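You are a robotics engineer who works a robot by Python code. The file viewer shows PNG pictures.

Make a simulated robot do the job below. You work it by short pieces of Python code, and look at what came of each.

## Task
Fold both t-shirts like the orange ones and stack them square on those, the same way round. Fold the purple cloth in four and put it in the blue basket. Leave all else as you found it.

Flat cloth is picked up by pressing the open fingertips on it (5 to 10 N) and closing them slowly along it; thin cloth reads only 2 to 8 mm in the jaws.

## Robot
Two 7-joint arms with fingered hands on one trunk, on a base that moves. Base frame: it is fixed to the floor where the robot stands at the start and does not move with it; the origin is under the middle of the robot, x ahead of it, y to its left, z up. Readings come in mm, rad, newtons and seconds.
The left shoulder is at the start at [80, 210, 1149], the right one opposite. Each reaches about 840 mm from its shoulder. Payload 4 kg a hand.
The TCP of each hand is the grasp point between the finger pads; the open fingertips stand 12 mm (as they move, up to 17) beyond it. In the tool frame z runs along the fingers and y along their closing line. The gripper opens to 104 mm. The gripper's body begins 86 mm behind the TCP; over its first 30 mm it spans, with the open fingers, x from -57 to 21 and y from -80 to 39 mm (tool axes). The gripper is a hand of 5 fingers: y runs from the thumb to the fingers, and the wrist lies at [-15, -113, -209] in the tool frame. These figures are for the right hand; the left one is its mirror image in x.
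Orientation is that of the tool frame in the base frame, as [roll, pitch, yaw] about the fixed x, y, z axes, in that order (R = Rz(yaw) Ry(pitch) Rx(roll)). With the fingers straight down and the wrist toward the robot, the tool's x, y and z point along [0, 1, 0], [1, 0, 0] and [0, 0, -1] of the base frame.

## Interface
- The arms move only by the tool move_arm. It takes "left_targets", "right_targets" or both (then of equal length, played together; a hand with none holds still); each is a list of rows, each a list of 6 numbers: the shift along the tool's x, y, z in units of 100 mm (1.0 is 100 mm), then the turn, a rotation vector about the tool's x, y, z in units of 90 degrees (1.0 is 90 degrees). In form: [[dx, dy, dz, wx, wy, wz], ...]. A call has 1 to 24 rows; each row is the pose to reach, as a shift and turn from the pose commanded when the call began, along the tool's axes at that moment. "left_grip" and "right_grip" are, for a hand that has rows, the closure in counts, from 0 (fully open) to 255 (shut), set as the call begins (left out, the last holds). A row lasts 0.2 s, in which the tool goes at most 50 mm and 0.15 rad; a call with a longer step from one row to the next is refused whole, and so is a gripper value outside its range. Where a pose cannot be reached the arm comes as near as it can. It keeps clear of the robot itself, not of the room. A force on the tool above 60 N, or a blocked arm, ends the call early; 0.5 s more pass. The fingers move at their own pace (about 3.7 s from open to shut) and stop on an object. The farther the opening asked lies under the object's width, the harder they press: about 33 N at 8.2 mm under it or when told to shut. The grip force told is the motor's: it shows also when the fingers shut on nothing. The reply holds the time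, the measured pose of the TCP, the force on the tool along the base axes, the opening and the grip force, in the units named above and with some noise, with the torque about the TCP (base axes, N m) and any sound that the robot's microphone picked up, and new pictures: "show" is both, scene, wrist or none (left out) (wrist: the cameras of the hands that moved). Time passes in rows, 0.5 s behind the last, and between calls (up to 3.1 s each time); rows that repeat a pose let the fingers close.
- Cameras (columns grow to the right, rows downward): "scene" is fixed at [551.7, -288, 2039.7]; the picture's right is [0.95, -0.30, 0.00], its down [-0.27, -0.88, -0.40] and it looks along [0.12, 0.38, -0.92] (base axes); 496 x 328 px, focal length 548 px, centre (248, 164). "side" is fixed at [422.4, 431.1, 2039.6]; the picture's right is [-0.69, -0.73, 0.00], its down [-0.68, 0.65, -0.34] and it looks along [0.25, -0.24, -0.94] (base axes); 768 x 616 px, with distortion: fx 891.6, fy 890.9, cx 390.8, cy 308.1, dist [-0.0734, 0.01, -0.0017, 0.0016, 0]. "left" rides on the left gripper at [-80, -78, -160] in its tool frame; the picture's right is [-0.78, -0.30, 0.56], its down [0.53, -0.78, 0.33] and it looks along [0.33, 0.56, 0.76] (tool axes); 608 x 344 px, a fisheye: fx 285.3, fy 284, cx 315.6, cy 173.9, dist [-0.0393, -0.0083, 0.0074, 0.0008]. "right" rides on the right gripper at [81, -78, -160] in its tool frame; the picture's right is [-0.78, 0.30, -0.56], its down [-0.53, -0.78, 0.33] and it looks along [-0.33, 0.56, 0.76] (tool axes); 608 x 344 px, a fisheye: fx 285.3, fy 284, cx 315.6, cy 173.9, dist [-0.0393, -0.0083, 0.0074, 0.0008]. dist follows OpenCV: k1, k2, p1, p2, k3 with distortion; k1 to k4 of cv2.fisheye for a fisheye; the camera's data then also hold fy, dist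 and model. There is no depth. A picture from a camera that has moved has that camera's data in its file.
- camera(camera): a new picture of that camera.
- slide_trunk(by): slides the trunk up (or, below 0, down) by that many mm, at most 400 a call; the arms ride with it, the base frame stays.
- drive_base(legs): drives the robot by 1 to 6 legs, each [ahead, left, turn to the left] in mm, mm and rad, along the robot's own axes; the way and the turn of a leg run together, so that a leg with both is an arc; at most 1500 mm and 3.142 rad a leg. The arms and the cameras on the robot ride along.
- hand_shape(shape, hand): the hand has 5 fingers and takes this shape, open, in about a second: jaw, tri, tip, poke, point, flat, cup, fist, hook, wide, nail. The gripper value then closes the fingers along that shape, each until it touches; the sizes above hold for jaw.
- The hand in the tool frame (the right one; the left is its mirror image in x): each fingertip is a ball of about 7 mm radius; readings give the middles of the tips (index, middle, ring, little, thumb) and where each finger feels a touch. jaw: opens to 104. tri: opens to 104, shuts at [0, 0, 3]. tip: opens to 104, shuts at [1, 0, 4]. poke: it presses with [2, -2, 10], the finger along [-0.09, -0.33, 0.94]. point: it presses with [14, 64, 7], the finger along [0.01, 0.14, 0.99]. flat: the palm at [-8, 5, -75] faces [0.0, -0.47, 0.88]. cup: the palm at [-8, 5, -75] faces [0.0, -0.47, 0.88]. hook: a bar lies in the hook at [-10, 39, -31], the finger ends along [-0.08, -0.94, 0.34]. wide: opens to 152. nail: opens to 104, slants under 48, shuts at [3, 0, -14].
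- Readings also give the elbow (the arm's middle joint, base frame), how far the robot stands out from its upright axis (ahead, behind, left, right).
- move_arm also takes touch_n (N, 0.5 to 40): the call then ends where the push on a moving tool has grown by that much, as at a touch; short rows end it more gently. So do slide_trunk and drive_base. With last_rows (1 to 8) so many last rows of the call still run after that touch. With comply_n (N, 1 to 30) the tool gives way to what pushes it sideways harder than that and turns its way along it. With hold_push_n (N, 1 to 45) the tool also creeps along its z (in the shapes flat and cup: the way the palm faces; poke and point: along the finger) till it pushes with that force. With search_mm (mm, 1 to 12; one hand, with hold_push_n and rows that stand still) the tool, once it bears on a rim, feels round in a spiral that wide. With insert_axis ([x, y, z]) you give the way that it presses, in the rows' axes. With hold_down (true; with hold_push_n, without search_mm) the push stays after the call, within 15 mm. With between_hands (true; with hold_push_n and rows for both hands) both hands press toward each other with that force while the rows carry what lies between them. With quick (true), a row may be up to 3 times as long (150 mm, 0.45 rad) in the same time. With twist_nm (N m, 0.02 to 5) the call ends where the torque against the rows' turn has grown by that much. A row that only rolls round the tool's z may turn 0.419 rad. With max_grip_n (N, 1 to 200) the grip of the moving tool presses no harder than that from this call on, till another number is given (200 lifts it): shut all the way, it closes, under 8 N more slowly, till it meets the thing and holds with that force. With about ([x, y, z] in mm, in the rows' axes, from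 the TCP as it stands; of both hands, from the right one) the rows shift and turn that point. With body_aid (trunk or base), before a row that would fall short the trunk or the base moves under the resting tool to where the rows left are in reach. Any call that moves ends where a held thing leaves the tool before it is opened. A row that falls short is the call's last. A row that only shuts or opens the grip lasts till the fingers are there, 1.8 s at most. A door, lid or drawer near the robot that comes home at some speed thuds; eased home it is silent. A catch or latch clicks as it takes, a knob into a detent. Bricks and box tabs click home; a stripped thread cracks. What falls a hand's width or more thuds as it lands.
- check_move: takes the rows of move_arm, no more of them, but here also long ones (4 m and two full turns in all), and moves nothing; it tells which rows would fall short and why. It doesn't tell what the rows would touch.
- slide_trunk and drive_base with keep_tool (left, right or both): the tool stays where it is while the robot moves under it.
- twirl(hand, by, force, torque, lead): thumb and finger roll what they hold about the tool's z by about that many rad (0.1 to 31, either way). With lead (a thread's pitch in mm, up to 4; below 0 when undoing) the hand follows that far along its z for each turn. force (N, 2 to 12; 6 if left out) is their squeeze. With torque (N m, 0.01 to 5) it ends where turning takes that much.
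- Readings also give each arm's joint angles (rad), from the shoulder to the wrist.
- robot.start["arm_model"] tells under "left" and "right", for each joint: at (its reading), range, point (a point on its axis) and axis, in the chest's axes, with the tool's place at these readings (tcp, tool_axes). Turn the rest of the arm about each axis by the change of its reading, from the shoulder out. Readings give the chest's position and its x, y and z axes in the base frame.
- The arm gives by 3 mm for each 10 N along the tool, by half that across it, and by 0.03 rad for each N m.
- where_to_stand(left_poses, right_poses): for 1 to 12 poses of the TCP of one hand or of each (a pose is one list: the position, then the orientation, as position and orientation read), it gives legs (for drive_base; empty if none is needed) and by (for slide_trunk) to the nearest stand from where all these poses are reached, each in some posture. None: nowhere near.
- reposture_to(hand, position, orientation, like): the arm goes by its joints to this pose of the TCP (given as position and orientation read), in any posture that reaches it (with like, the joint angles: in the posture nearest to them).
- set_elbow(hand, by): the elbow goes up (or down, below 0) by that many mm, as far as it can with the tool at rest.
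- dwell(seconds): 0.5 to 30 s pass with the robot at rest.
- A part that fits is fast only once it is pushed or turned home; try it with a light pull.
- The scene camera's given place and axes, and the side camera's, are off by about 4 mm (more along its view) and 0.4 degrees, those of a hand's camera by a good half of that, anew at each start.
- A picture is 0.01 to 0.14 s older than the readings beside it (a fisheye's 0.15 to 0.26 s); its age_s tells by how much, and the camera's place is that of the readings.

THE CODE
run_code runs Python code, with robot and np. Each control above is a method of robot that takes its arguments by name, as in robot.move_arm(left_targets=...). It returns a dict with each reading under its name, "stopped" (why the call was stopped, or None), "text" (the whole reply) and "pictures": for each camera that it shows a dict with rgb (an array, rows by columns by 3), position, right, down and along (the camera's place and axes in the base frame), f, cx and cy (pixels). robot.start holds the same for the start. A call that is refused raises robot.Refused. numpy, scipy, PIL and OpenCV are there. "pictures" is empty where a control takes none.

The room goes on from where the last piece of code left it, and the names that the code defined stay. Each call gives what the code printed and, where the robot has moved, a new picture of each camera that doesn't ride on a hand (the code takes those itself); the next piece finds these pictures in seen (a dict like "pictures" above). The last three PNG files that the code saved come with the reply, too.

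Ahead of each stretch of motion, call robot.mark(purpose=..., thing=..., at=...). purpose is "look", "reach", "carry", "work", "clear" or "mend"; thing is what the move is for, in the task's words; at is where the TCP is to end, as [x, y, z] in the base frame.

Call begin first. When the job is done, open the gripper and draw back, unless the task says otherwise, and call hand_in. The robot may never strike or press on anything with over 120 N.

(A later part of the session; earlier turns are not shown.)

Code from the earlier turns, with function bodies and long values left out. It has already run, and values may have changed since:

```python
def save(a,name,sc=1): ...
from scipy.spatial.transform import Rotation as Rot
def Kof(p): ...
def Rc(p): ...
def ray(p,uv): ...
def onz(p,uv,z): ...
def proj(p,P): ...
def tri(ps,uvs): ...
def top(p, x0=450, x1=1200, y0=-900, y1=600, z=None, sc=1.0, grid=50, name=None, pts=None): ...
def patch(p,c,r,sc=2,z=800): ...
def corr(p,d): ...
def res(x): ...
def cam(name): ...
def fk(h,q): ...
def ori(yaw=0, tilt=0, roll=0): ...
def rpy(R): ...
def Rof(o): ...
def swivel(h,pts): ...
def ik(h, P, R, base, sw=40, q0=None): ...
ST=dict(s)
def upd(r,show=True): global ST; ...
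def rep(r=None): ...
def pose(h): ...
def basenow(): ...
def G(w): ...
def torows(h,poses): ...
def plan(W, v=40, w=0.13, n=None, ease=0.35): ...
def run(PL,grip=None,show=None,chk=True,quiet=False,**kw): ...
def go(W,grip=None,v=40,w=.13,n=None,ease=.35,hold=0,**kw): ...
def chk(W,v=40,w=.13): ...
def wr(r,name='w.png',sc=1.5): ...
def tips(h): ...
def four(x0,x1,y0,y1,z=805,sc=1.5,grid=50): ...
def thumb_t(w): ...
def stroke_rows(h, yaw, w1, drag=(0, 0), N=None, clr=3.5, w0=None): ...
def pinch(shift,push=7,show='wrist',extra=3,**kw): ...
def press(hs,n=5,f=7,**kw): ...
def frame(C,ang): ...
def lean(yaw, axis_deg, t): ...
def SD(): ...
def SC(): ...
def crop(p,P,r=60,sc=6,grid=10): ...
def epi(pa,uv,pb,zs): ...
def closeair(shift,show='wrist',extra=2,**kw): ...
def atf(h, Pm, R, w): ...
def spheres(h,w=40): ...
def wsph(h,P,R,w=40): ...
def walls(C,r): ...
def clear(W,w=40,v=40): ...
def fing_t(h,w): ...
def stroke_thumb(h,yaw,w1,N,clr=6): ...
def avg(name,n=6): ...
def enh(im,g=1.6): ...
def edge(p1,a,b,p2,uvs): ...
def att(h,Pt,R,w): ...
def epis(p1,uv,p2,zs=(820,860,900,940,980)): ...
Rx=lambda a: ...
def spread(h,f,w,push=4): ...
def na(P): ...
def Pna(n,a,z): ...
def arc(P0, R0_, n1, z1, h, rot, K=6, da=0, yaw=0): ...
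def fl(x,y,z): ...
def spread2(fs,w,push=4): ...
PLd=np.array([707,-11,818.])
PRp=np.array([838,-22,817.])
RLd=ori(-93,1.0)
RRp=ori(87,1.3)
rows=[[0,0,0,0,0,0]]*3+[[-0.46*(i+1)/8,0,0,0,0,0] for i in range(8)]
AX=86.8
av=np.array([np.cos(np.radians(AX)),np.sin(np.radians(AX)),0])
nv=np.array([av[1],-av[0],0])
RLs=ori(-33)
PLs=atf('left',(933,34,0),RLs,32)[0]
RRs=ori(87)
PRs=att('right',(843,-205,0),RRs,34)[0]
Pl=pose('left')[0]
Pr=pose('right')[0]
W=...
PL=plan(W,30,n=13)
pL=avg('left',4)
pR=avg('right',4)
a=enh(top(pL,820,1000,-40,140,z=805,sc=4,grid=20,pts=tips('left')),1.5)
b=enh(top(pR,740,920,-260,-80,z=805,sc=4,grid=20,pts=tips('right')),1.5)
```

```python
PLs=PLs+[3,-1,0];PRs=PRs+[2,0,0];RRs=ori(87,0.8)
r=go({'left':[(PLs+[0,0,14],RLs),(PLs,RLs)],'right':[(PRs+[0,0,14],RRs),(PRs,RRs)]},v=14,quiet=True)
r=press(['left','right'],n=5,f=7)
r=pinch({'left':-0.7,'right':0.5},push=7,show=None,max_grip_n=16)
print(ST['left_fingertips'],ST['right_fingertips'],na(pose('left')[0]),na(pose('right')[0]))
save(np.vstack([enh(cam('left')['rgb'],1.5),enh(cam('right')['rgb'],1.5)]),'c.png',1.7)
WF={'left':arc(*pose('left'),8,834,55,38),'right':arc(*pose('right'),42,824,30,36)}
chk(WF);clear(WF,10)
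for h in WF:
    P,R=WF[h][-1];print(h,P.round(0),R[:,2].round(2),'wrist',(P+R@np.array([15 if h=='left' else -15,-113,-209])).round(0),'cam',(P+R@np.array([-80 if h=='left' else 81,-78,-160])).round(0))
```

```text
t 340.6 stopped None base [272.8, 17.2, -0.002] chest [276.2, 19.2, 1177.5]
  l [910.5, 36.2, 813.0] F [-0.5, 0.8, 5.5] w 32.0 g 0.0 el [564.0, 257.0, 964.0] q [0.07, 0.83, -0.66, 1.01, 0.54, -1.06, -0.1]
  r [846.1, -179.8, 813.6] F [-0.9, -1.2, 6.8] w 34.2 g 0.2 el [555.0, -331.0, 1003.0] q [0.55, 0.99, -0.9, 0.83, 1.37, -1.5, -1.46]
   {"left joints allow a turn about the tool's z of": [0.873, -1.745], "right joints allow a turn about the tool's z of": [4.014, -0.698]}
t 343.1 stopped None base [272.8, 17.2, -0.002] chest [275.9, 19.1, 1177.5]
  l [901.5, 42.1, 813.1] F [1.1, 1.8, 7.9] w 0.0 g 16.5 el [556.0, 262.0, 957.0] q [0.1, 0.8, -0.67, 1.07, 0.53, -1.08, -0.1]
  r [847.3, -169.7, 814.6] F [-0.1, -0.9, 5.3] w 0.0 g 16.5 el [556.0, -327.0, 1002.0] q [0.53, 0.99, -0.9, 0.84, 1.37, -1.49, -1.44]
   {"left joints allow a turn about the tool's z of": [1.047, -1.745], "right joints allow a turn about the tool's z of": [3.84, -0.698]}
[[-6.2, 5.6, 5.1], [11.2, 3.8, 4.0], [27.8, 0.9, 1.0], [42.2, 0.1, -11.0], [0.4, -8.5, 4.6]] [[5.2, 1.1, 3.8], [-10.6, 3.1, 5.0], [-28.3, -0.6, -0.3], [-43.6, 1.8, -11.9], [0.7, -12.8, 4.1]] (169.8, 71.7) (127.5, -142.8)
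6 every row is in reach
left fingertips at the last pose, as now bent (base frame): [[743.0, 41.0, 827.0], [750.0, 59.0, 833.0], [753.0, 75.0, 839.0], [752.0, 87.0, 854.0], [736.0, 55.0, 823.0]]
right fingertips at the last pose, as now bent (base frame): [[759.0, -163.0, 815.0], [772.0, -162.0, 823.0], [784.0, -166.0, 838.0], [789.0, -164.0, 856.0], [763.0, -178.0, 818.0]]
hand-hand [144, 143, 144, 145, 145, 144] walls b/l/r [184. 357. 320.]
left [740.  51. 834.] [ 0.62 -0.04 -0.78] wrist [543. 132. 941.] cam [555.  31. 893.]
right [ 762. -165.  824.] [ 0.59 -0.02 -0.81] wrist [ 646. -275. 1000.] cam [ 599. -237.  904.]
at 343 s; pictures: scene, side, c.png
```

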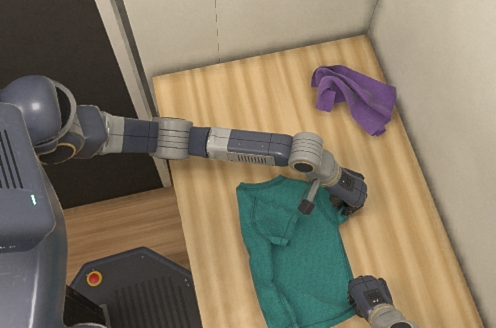

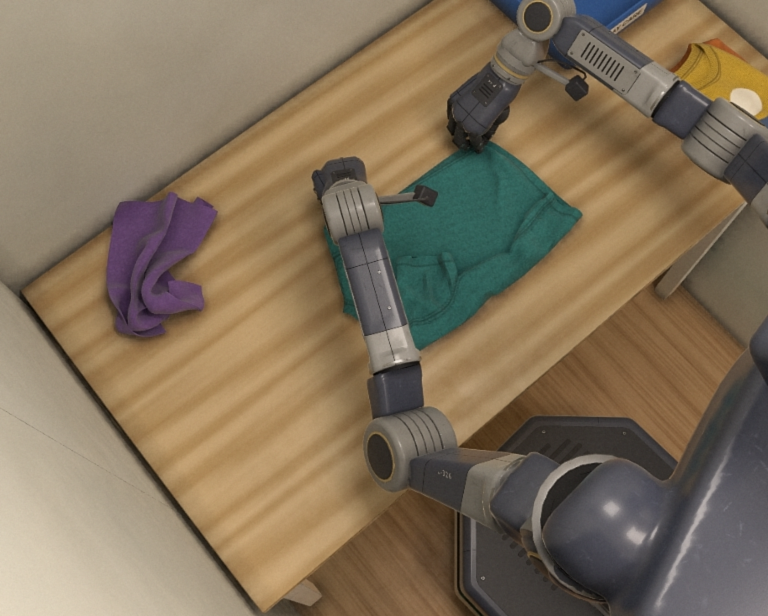

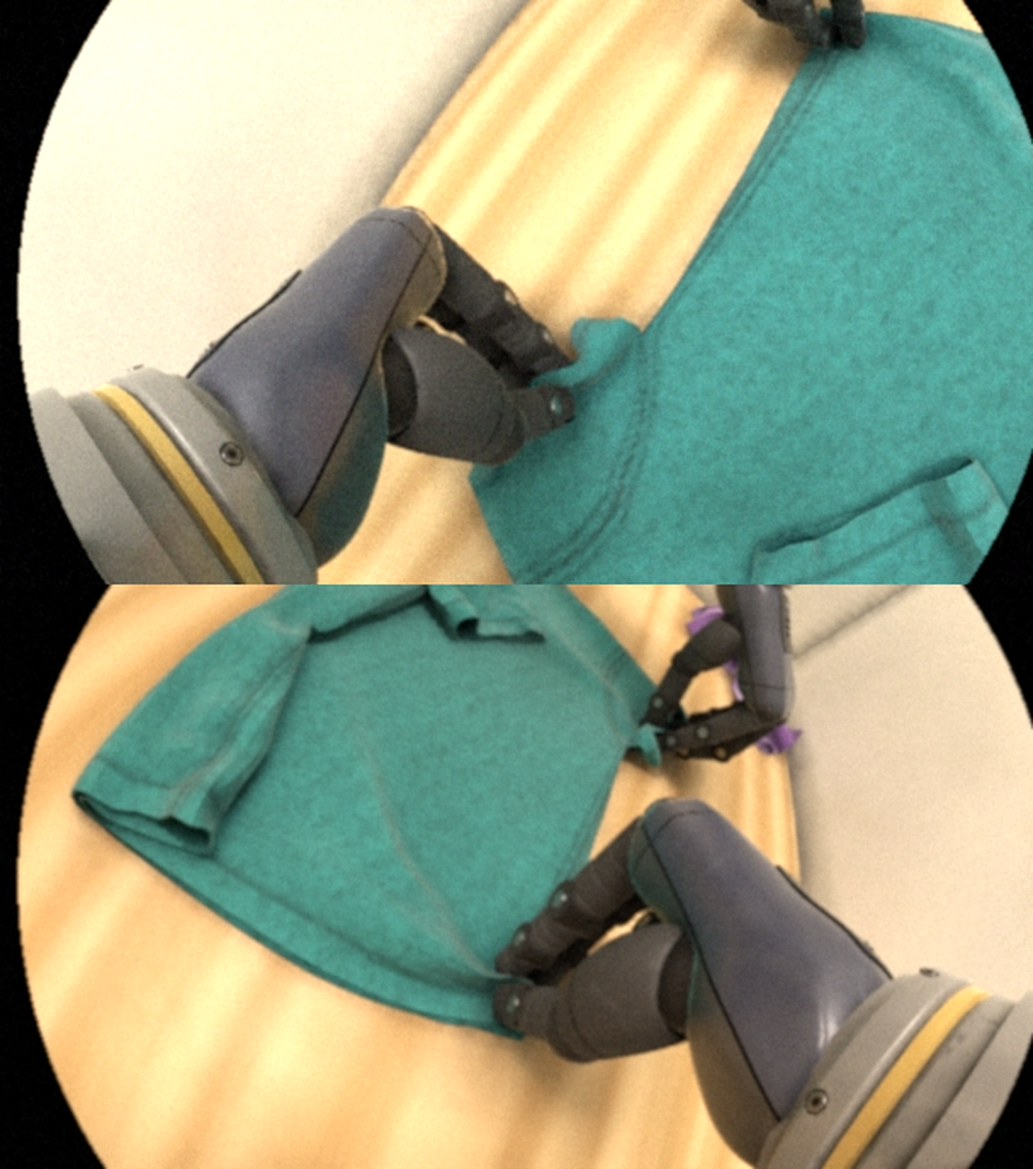

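```python
WF={'left':arc(*pose('left'),14,835,55,33),'right':arc(*pose('right'),48,826,28,38,da=-3)}
robot.mark(purpose='work',thing='teal t-shirt',at=WF['right'][-1][0].tolist())
r=go(WF,v=17)
print(ST['right_fingertips'],ST['left_fingertips'])
four(600,900,-260,200,z=808,sc=1.7)
```

```text
t 346.7 stopped None base [272.9, 17.2, -0.002] chest [275.6, 19.1, 1178.1]
  l [745.7, 51.6, 831.9] F [-0.4, 1.8, 2.6] w 0.0 g 16.2 el [278.0, 214.0, 888.0] q [0.38, -0.21, -0.71, 1.9, 0.01, -0.58, -0.46]
  r [767.1, -167.9, 823.1] F [1.7, 0.0, 1.0] w 0.0 g 15.8 el [364.0, -269.0, 888.0] q [1.22, 0.29, -1.1, 1.76, 0.96, -1.29, -1.79]
   {"left joints allow a turn about the tool's z of": [4.887, -0.349], "right joints allow a turn about the tool's z of": [3.665, -3.84]}
[[5.2, 1.1, 3.8], [-10.6, 3.1, 5.0], [-28.3, -0.6, -0.3], [-43.6, 1.8, -11.9], [0.7, -12.8, 4.1]] [[-9.4, 5.0, 5.2], [11.2, 3.8, 4.0], [27.8, 0.9, 1.0], [42.2, 0.1, -11.0], [-0.9, -7.3, 2.5]]
at 347 s; pictures: scene, side, t1.png, t2.png
```

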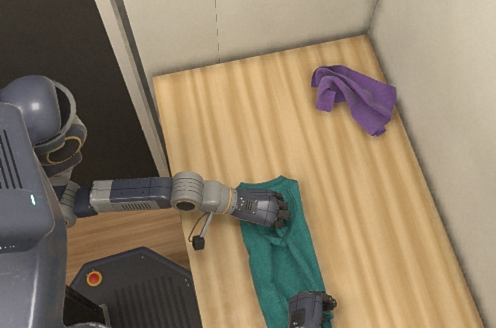

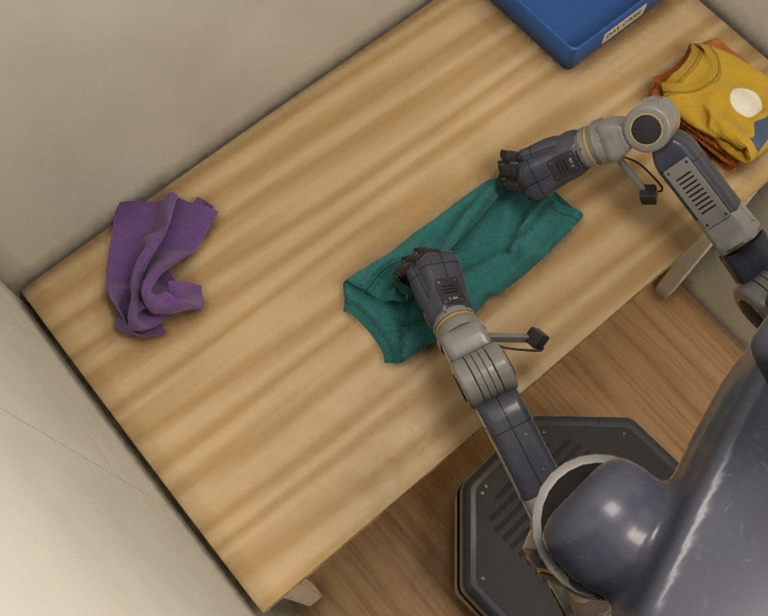

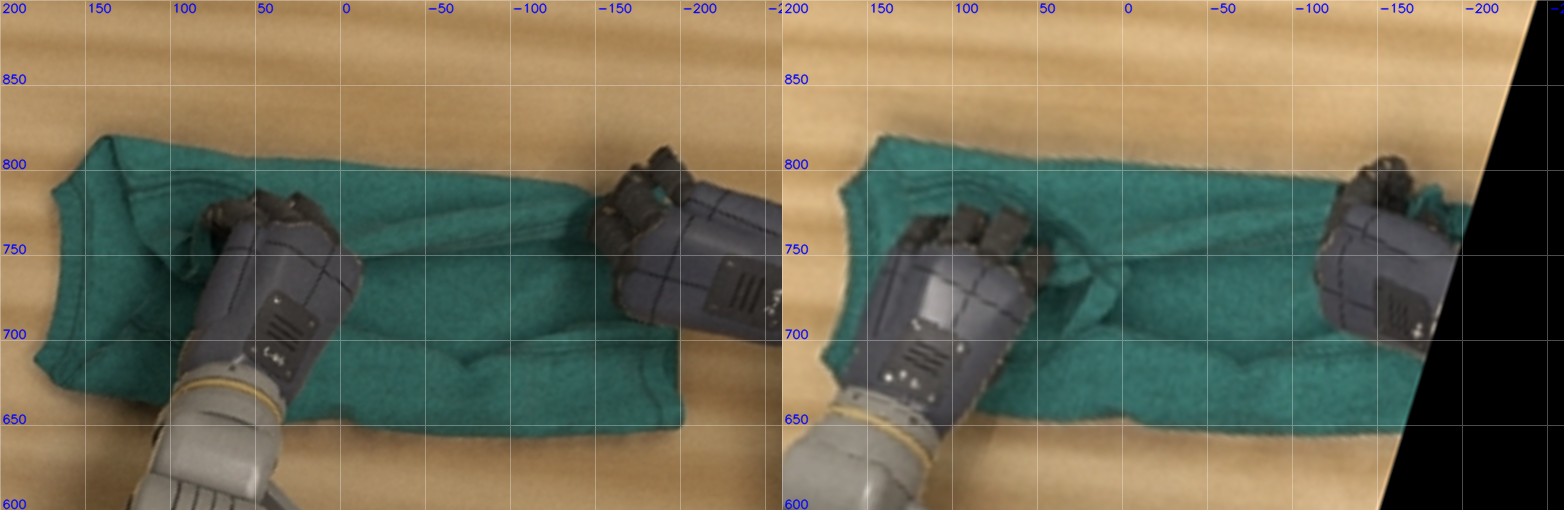

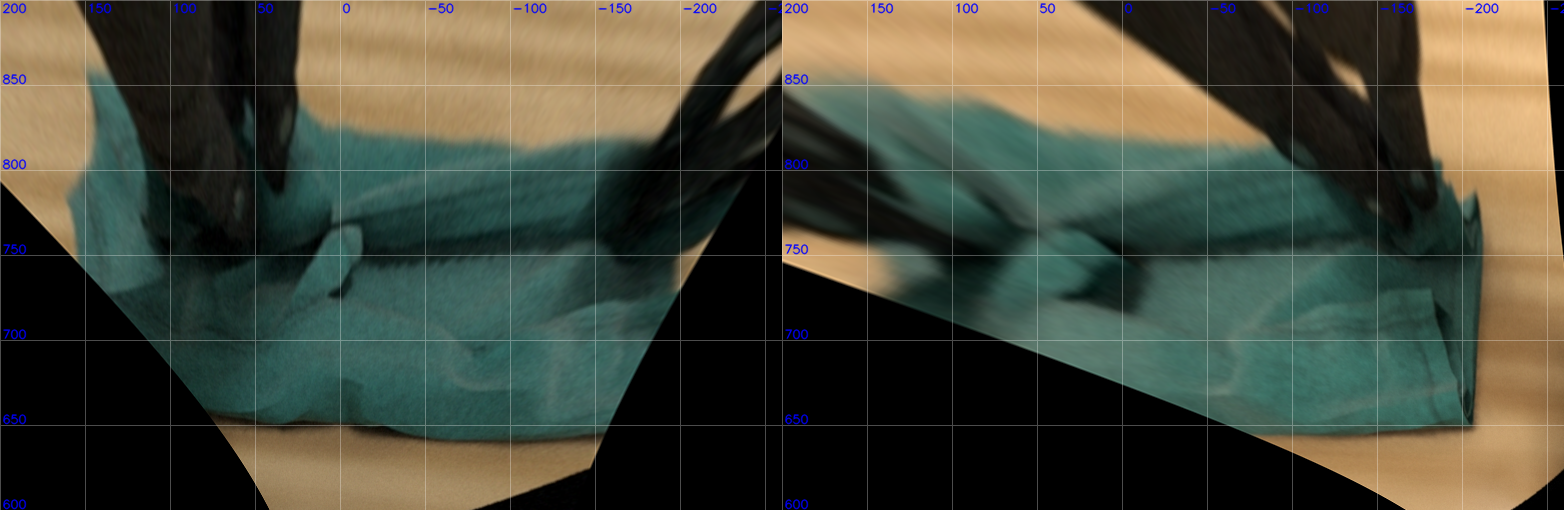

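```python
Pl,Rl=pose('left');Pr,Rr=pose('right')
r=go({'left':[(Pl+2*nv+[0,0,2],Rl),(Pl+5*nv,Rl)],'right':[(Pr+7*nv+[0,0,7],Rr),(Pr+16*nv+[0,0,3],Rr)]},v=8,quiet=True)
Pl,Rl=pose('left');Pr,Rr=pose('right')
robot.mark(purpose='clear',thing='teal t-shirt',at=(Pr+[-30,-20,70]).tolist())
r=go({'left':[(Pl-8*nv+[0,0,8],Rl)],'right':[(Pr-5*av-2*nv+[0,0,2],Rr)]},grip={'left':22,'right':24},n=5,quiet=True)
W={'left':[(Pl-30*nv+[0,0,12],lean(-33,0,22)),(Pl-48*nv+[0,0,30],lean(-40,0,12)),(Pl-50*nv+[0,-15,85],ori(-60,0))],
   'right':[(Pr-20*nv-6*av+[0,0,5],Rr),(Pr-34*nv-10*av+[0,0,25],lean(87,0,25)),(Pr-10*nv-25*av+[0,0,85],ori(87,0))]}
clear(W,24)
r=go(W,v=20)
four(600,900,-260,200,z=810,sc=1.7)
```

```text
hand-hand [147, 147, 149, 150, 149, 150, 152] walls b/l/r [270. 336. 296.]
t 352.0 stopped None base [272.9, 17.2, -0.002] chest [277.5, 19.1, 1177.6]
  l [699.4, 40.4, 917.4] F [-1.6, 1.3, -1.9] w 23.0 g 0.1 el [491.0, 290.0, 917.0] q [0.32, 0.57, -0.74, 1.91, 0.73, -1.67, -0.28]
  r [771.8, -193.8, 911.7] F [0.2, -0.7, 1.4] w 23.8 g 0.1 el [513.0, -369.0, 995.0] q [0.78, 0.96, -0.89, 1.35, 1.4, -1.75, -1.16]
   {"left joints allow a turn about the tool's z of": [3.142, -1.222], "right joints allow a turn about the tool's z of": [2.269, -2.094]}
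at 352 s; pictures: scene, side, t1.png, t2.png
```

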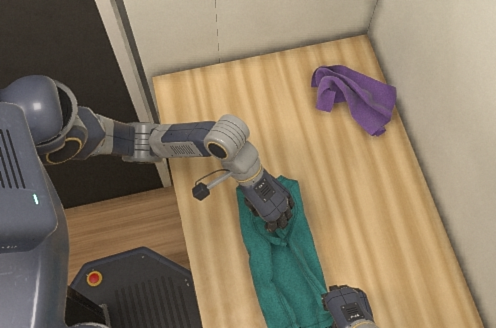

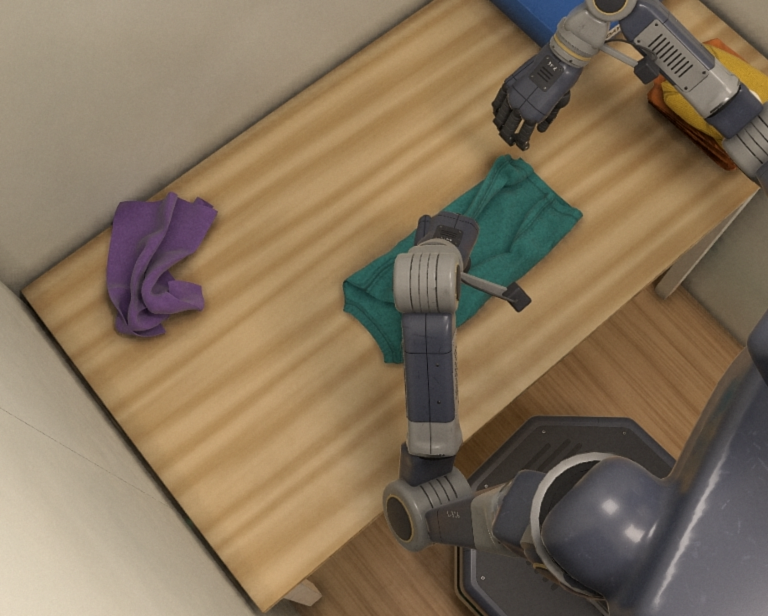

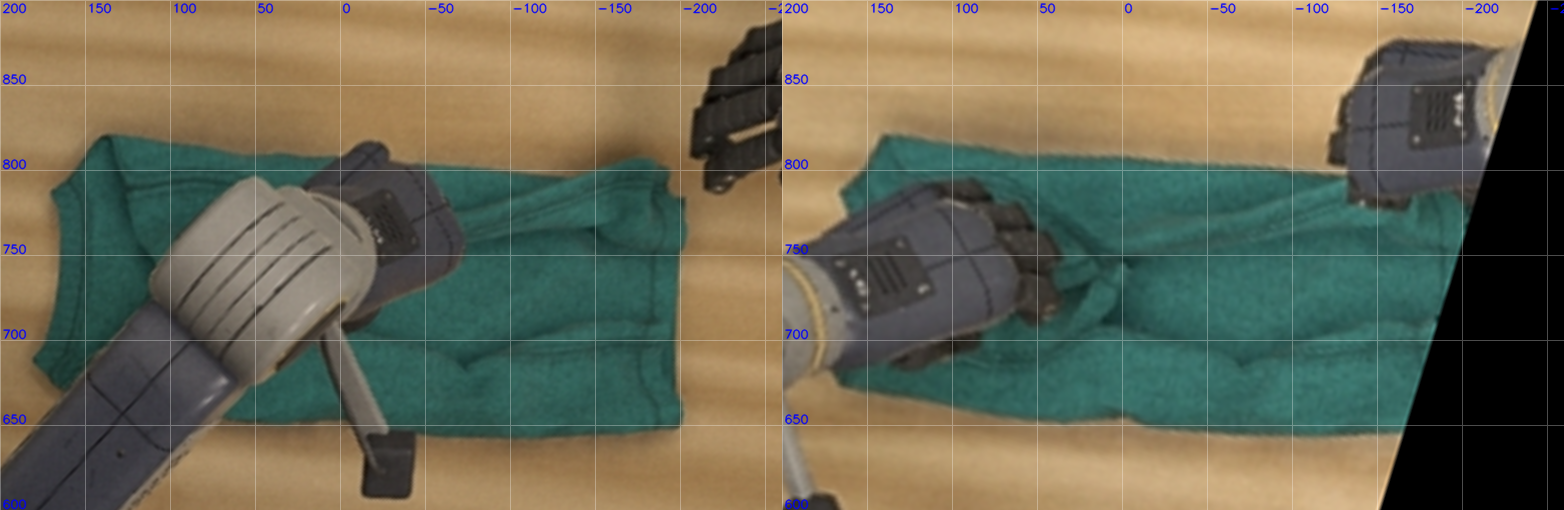

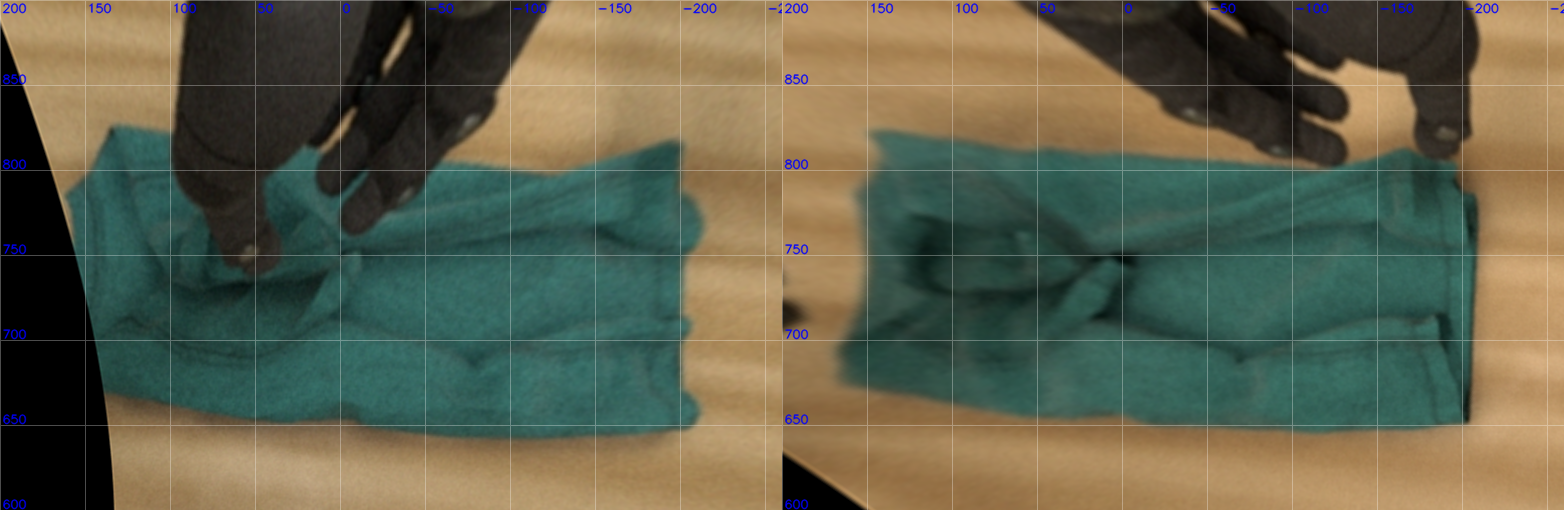

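```python
RLb=ori(-93);RRb=ori(87)
Lw=[(np.array(p,float),RLb) for p in [(765,62,880),(783,64,842),(776,64,829),(752,65,832),(730,66,839),(708,67,838),(690,60,868)]]
Rw=[(np.array(p,float),RRb) for p in [(808,-178,875),(826,-174,838),(820,-173,824),(792,-172,825),(766,-171,833),(742,-170,833),(728,-172,862)]]
Lw[0]=(Lw[0][0],ori(-85))
W={'left':Lw,'right':Rw};clear(W,20,v=22)
robot.mark(purpose='work',thing='folded side of the teal t-shirt',at=Rw[-1][0].tolist())
r=go(W,grip={'left':22,'right':14},v=18)
four(600,900,-260,200,z=810,sc=1.7)
```

```text
hand-hand [156, 155, 156, 154, 151, 147, 146, 146, 146, 146, 144, 141] walls b/l/r [218. 298. 299.]
t 355.5 stopped None base [272.9, 17.2, -0.002] chest [276.8, 19.0, 1178.0]
  l [690.3, 59.3, 866.9] F [0.2, 2.3, -1.5] w 23.0 g 0.0 el [487.0, 303.0, 919.0] q [0.4, 0.58, -0.77, 1.67, 1.02, -1.72, -0.94]
  r [727.6, -171.9, 861.5] F [-1.8, 0.4, -0.4] w 13.0 g 0.1 el [467.0, -355.0, 953.0] q [0.89, 0.76, -0.99, 1.53, 1.29, -1.7, -1.15]
   {"left joints allow a turn about the tool's z of": [2.618, -2.094], "right joints allow a turn about the tool's z of": [2.443, -2.269]}
at 355 s; pictures: scene, side, t1.png, t2.png
```

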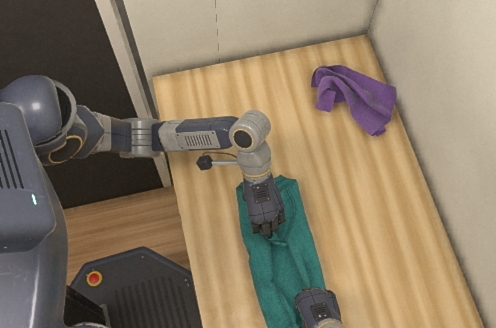

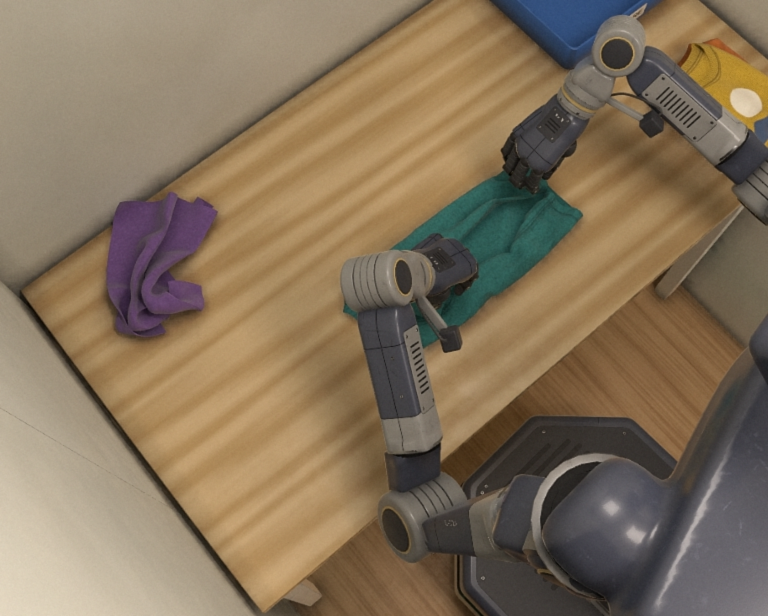

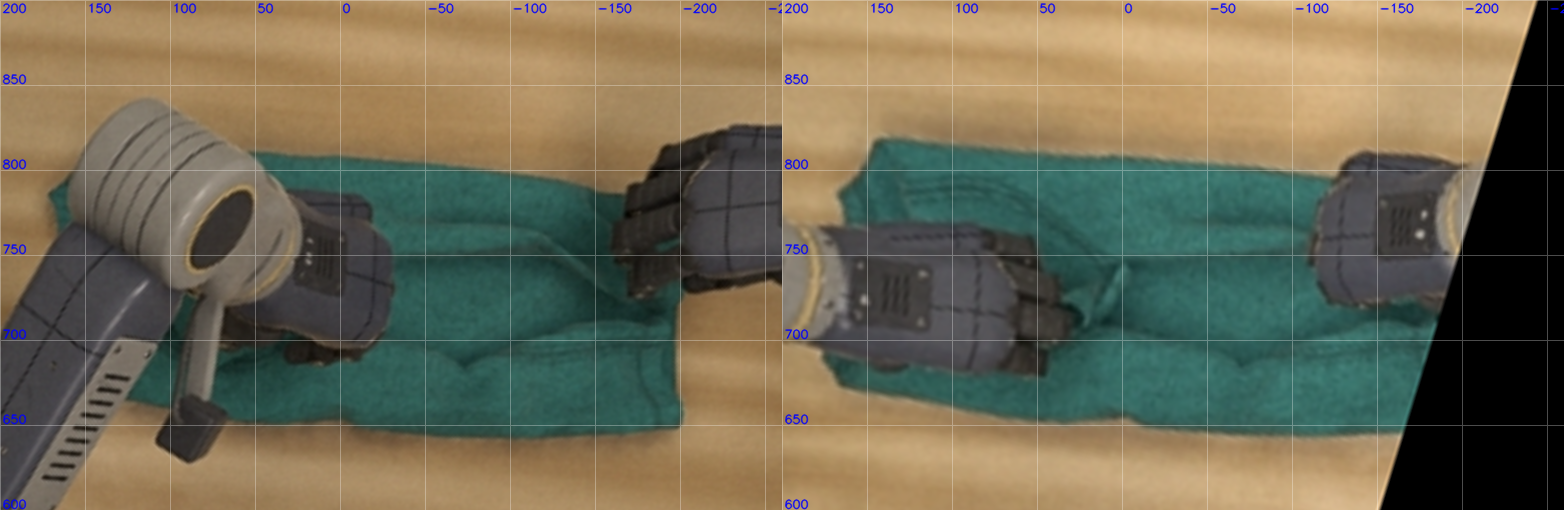

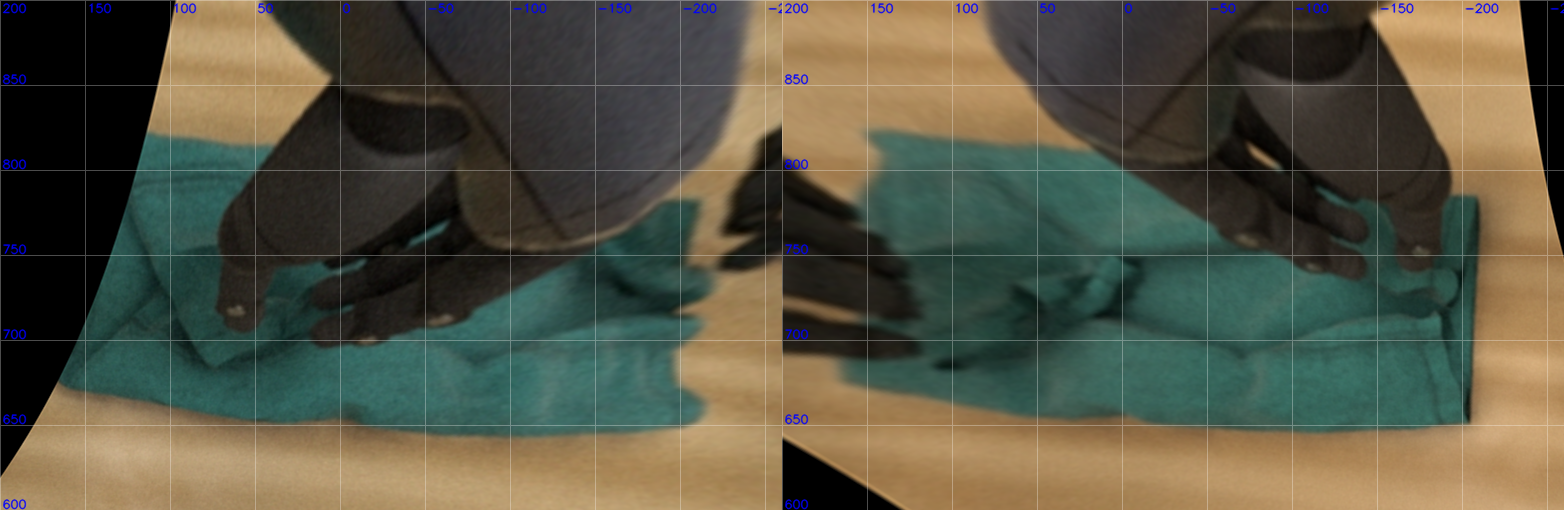

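```python
RLh=ori(-92);RRh=ori(88)
PLh=atf('left',(676,-196,0),RLh,34)[0];PLh[2]=819
PRh=att('right',(762,-202,0),RRh,34)[0];PRh[2]=819
print(PLh,PRh)
W={'left':[(np.array([675,-20,885.]),RLh),(np.array([666,-140,872.]),RLh),(PLh+[0,0,34],RLh)],'right':[(np.array([748,-176,868.]),RRh),(np.array([762,-178,862.]),RRh),(PRh+[0,0,34],RRh)]}
clear(W,34)
def arcA(P0,R0_,a1,z1,h,rot,K=7,dn=0):
    n0,a0=na(P0);s=np.sign(a1-a0);out=[]
    for k in range(1,K+1):
        u=k/K;th=np.pi*u
        a=a0+(a1-a0)*(1-np.cos(th))/2;z=P0[2]+(z1-P0[2])*u+h*np.sin(th)
        R=Rot.from_rotvec(-nv*s*np.radians(rot*min(1,u*1.15))).as_matrix()@R0_
        out.append((Pna(n0+dn*u,a,z),R))
    return out
T={'left':W['left']+[(PLh,RLh)]+arcA(PLh+[0,14,0],RLh,120,838,100,32),'right':W['right']+[(PRh,RRh)]+arcA(PRh+[0,14,0],RRh,120,838,100,32)}
print(T['left'][-1][1][:,2],T['left'][-1][0],T['right'][-1][0]);chk(T);clear(T,20)
```

```text
[ 665.844 -171.631  819.   ] [ 762.872 -177.015  819.   ]
hand-hand [110, 81, 50, 26, 21, 16, 17] walls b/l/r [278. 334. 311.]
[-0.03  -0.529 -0.848] [680.383 102.85  838.   ] [777.432  97.424 838.   ]
18 every row is in reach
left fingertips at the last pose, as now bent (base frame): [[674.0, 86.0, 845.0], [691.0, 85.0, 844.0], [707.0, 86.0, 848.0], [723.0, 90.0, 860.0], [681.0, 117.0, 826.0]]
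right fingertips at the last pose, as now bent (base frame): [[771.0, 107.0, 828.0], [788.0, 107.0, 828.0], [805.0, 109.0, 830.0], [820.0, 117.0, 839.0], [776.0, 83.0, 844.0]]
hand-hand [119, 95, 69, 42, 26, 16, 16, 17, 17, 17, 17, 17, 17, 17, 17, 17, 17, 17] walls b/l/r [278. 171. 311.]
at 355 s; pictures: scene, side
```

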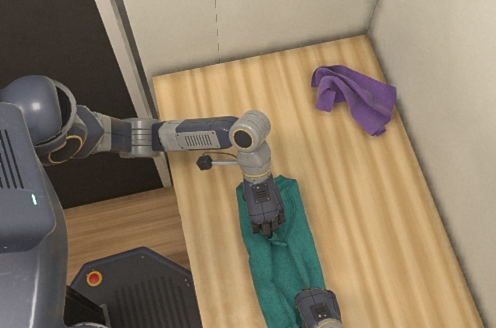

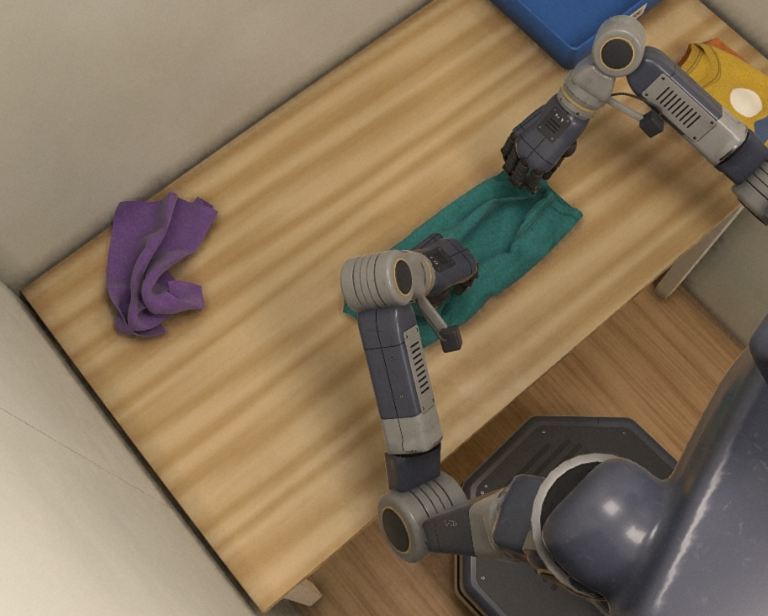

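```python
robot.mark(purpose='reach',thing='hem of the teal t-shirt',at=PRh.tolist())
r=go(W,grip={'left':34,'right':34},v=32)
pL=avg('left',4);pR=avg('right',4)
a=enh(top(pL,620,820,-250,-80,z=808,sc=4,grid=20,pts=tips('left')),1.7);b=enh(top(pR,620,820,-250,-80,z=808,sc=4,grid=20,pts=tips('right')),1.7)
save(np.hstack([a,b]),'a.png')
```

```text
t 357.5 stopped None base [272.9, 17.2, -0.002] chest [277.2, 18.3, 1178.0]
  l [666.2, -172.0, 852.8] F [-1.4, 3.0, 2.3] w 34.2 g 0.0 el [558.0, 196.0, 960.0] q [-0.24, 0.8, -0.83, 1.31, 0.91, -1.3, -0.53]
  r [763.2, -177.1, 852.5] F [-1.3, -0.5, 0.5] w 32.4 g 0.0 el [494.0, -354.0, 968.0] q [0.79, 0.84, -0.96, 1.35, 1.31, -1.66, -1.24]
   {"left joints allow a turn about the tool's z of": [1.396, -2.618], "right joints allow a turn about the tool's z of": [1.745, -2.094]}
at 357 s; pictures: scene, side, a.png
```

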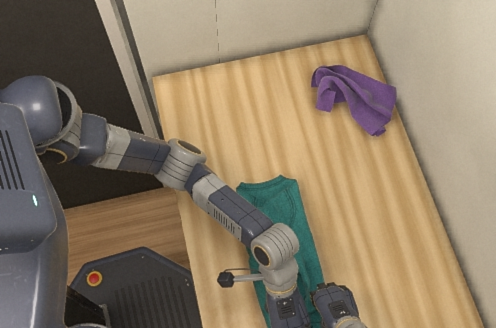

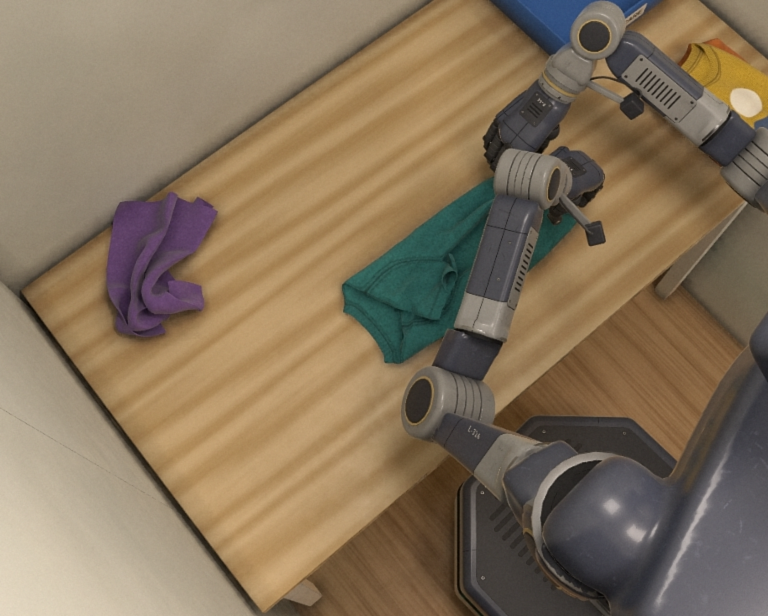

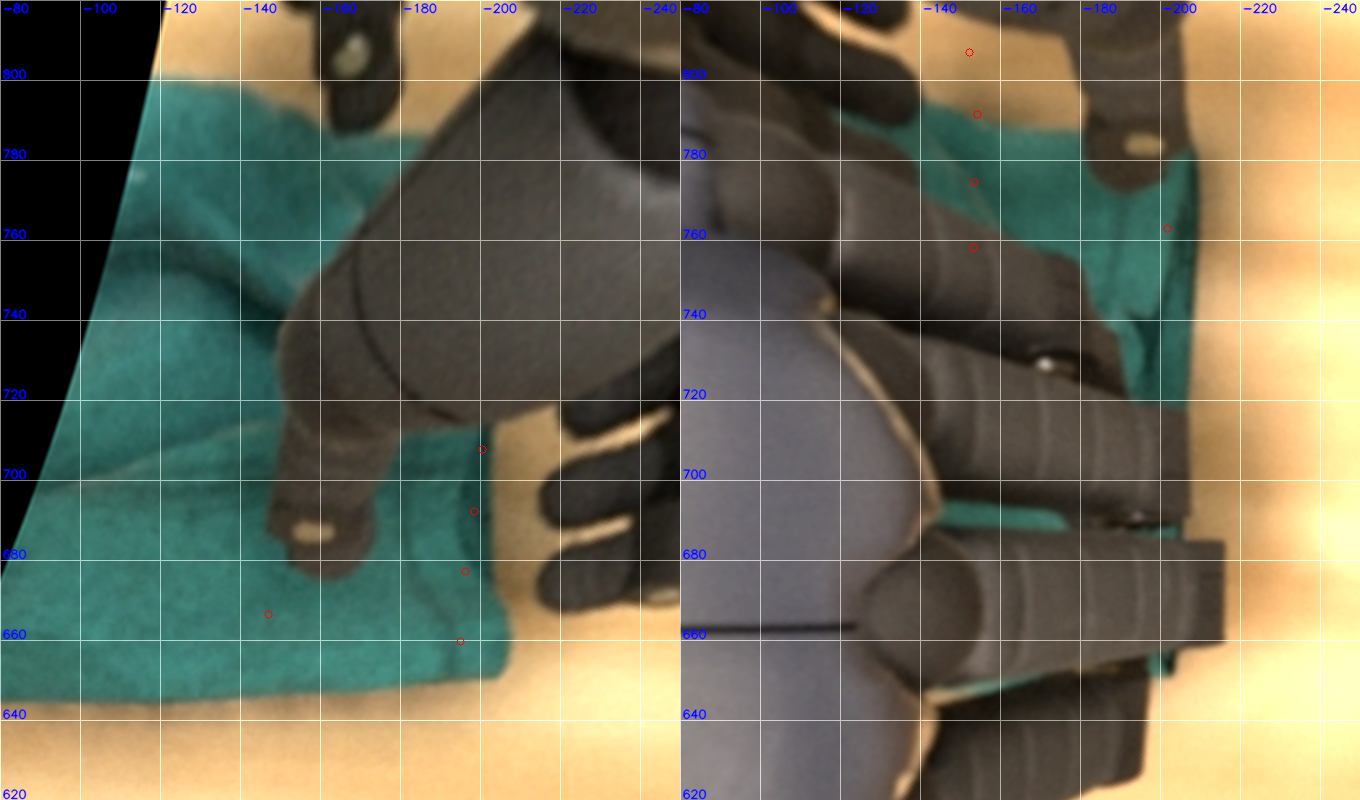

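```python
PLh=PLh+[0,-2,0];PRh=PRh+[0,0,0]
r=go({'left':[(PLh+[0,0,14],RLh),(PLh,RLh)],'right':[(PRh+[0,0,14],RRh),(PRh,RRh)]},v=14,quiet=True)
r=press(['left','right'],n=5,f=8)
r=pinch({'left':-0.7,'right':0.6},push=8,show=None,max_grip_n=18)
print(ST['left_fingertips'],ST['right_fingertips'],na(pose('left')[0]),na(pose('right')[0]))
save(np.vstack([enh(cam('left')['rgb'],1.7),enh(cam('right')['rgb'],1.7)]),'c.png',1.7)
```

```text
t 360.0 stopped None base [272.9, 17.2, -0.002] chest [276.2, 18.7, 1178.1]
  l [665.2, -173.3, 815.1] F [-0.8, 1.6, 7.6] w 34.6 g 0.1 el [545.0, 198.0, 949.0] q [-0.24, 0.74, -0.84, 1.25, 0.89, -1.22, -0.59]
  r [762.6, -177.0, 815.9] F [-1.2, 0.4, 5.5] w 33.8 g 0.0 el [484.0, -346.0, 956.0] q [0.8, 0.77, -0.98, 1.29, 1.26, -1.6, -1.32]
   {"left joints allow a turn about the tool's z of": [1.222, -2.443], "right joints allow a turn about the tool's z of": [1.571, -1.92]}
t 362.5 stopped None base [272.8, 17.2, -0.002] chest [275.8, 18.9, 1178.1]
  l [666.0, -161.4, 815.5] F [-1.3, 1.5, 7.5] w 0.0 g 18.4 el [542.0, 205.0, 945.0] q [-0.21, 0.73, -0.84, 1.28, 0.88, -1.24, -0.6]
  r [763.3, -165.0, 816.5] F [-0.6, -1.2, 7.3] w 0.0 g 18.0 el [487.0, -342.0, 955.0] q [0.77, 0.77, -0.98, 1.3, 1.26, -1.59, -1.29]
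   {"left joints allow a turn about the tool's z of": [1.396, -2.443], "right joints allow a turn about the tool's z of": [1.745, -2.094]}
[[-0.6, 4.7, 4.2], [10.9, 4.2, 4.7], [28.1, 0.1, 0.2], [42.9, 0.2, -11.7], [2.9, -11.3, 4.8]] [[9.6, 4.7, 4.4], [-12.1, 5.9, 3.6], [-28.2, -0.3, 0.4], [-41.9, 2.1, -11.3], [0.5, -11.0, 4.0]] (-54.0, -144.6) (43.3, -142.8)
at 363 s; pictures: scene, side, c.png
```

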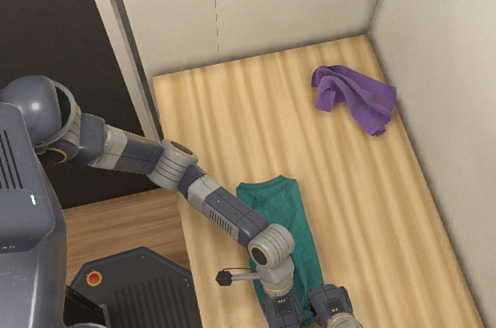

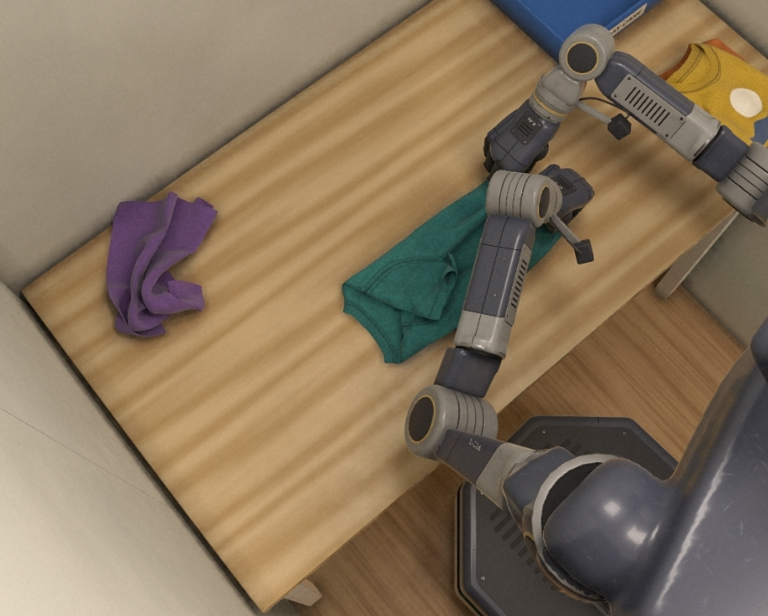

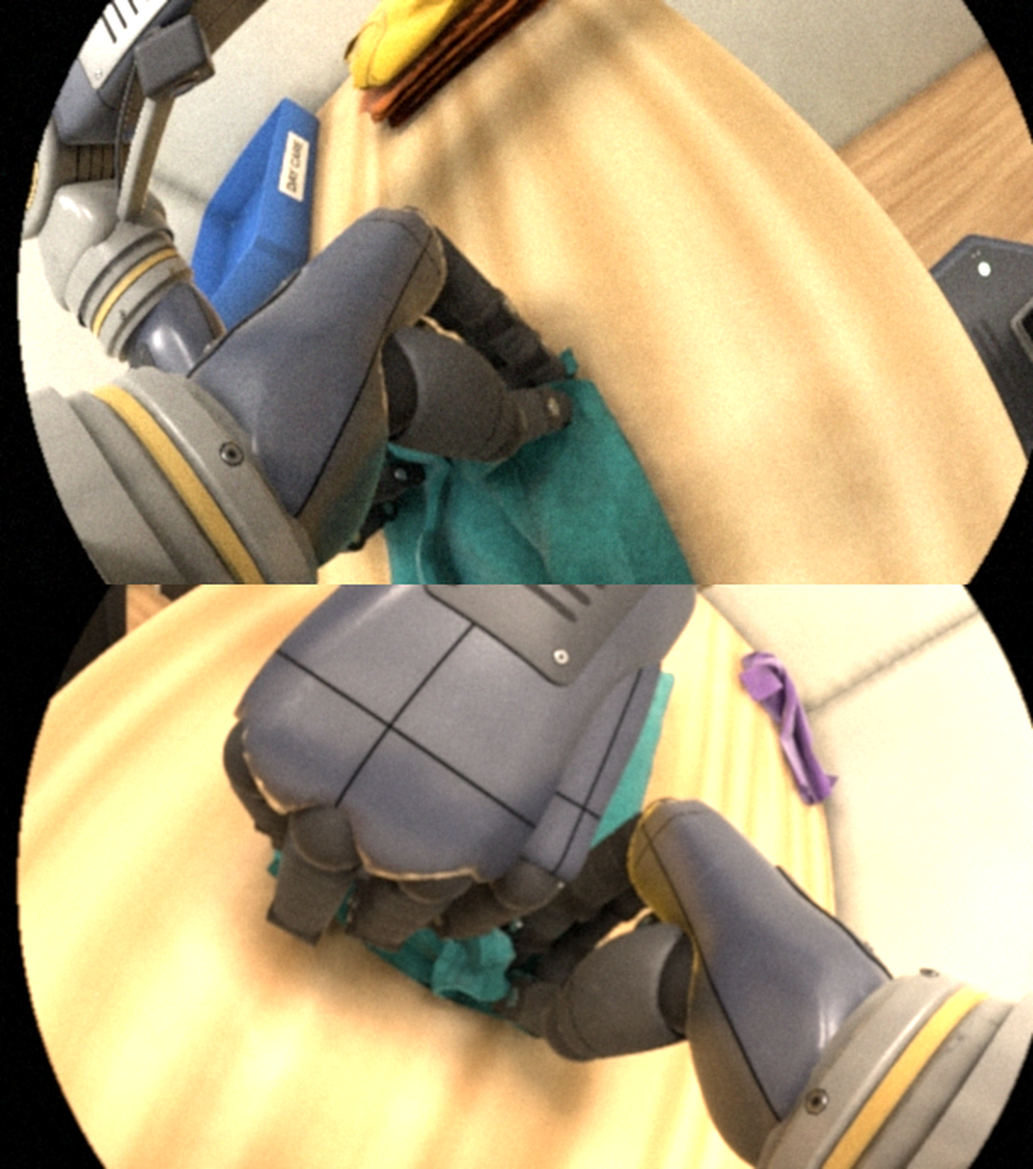

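```python
WH={'left':arcA(*pose('left'),112,838,92,32,dn=2),'right':arcA(*pose('right'),112,838,92,32,dn=3)}
robot.mark(purpose='work',thing='teal t-shirt',at=WH['right'][-1][0].tolist())
r=go(WH,v=24)
print(ST['right_fingertips'],ST['left_fingertips'])
four(600,900,-120,230,z=810,sc=2.2)
```

```text
t 366.8 stopped None base [272.9, 17.2, -0.002] chest [277.1, 20.5, 1178.7]
  l [683.2, 95.4, 835.6] F [-0.4, 2.7, 1.6] w 0.0 g 18.1 el [413.0, 279.0, 888.0] q [0.57, 0.32, -0.48, 1.45, 1.37, -1.75, -1.46]
  r [779.3, 89.1, 834.5] F [-0.6, -0.1, 0.5] w 0.0 g 17.9 el [625.0, -146.0, 1055.0] q [-0.23, 1.18, -1.1, 0.79, 1.02, -1.52, -0.62]
   {"left joints allow a turn about the tool's z of": [1.396, -2.793], "right joints allow a turn about the tool's z of": [1.745, -0.524]}
[[2.1, 6.7, 4.5], [-12.2, 4.1, 3.2], [-28.2, -0.3, 0.4], [-41.9, 2.1, -11.3], [-2.1, -9.4, 2.5]] [[-1.7, 5.4, 4.1], [10.9, 4.2, 4.7], [26.4, -0.5, 0.1], [42.9, 0.2, -11.7], [3.2, -10.0, 4.2]]
at 368 s; pictures: scene, side, t1.png, t2.png
```

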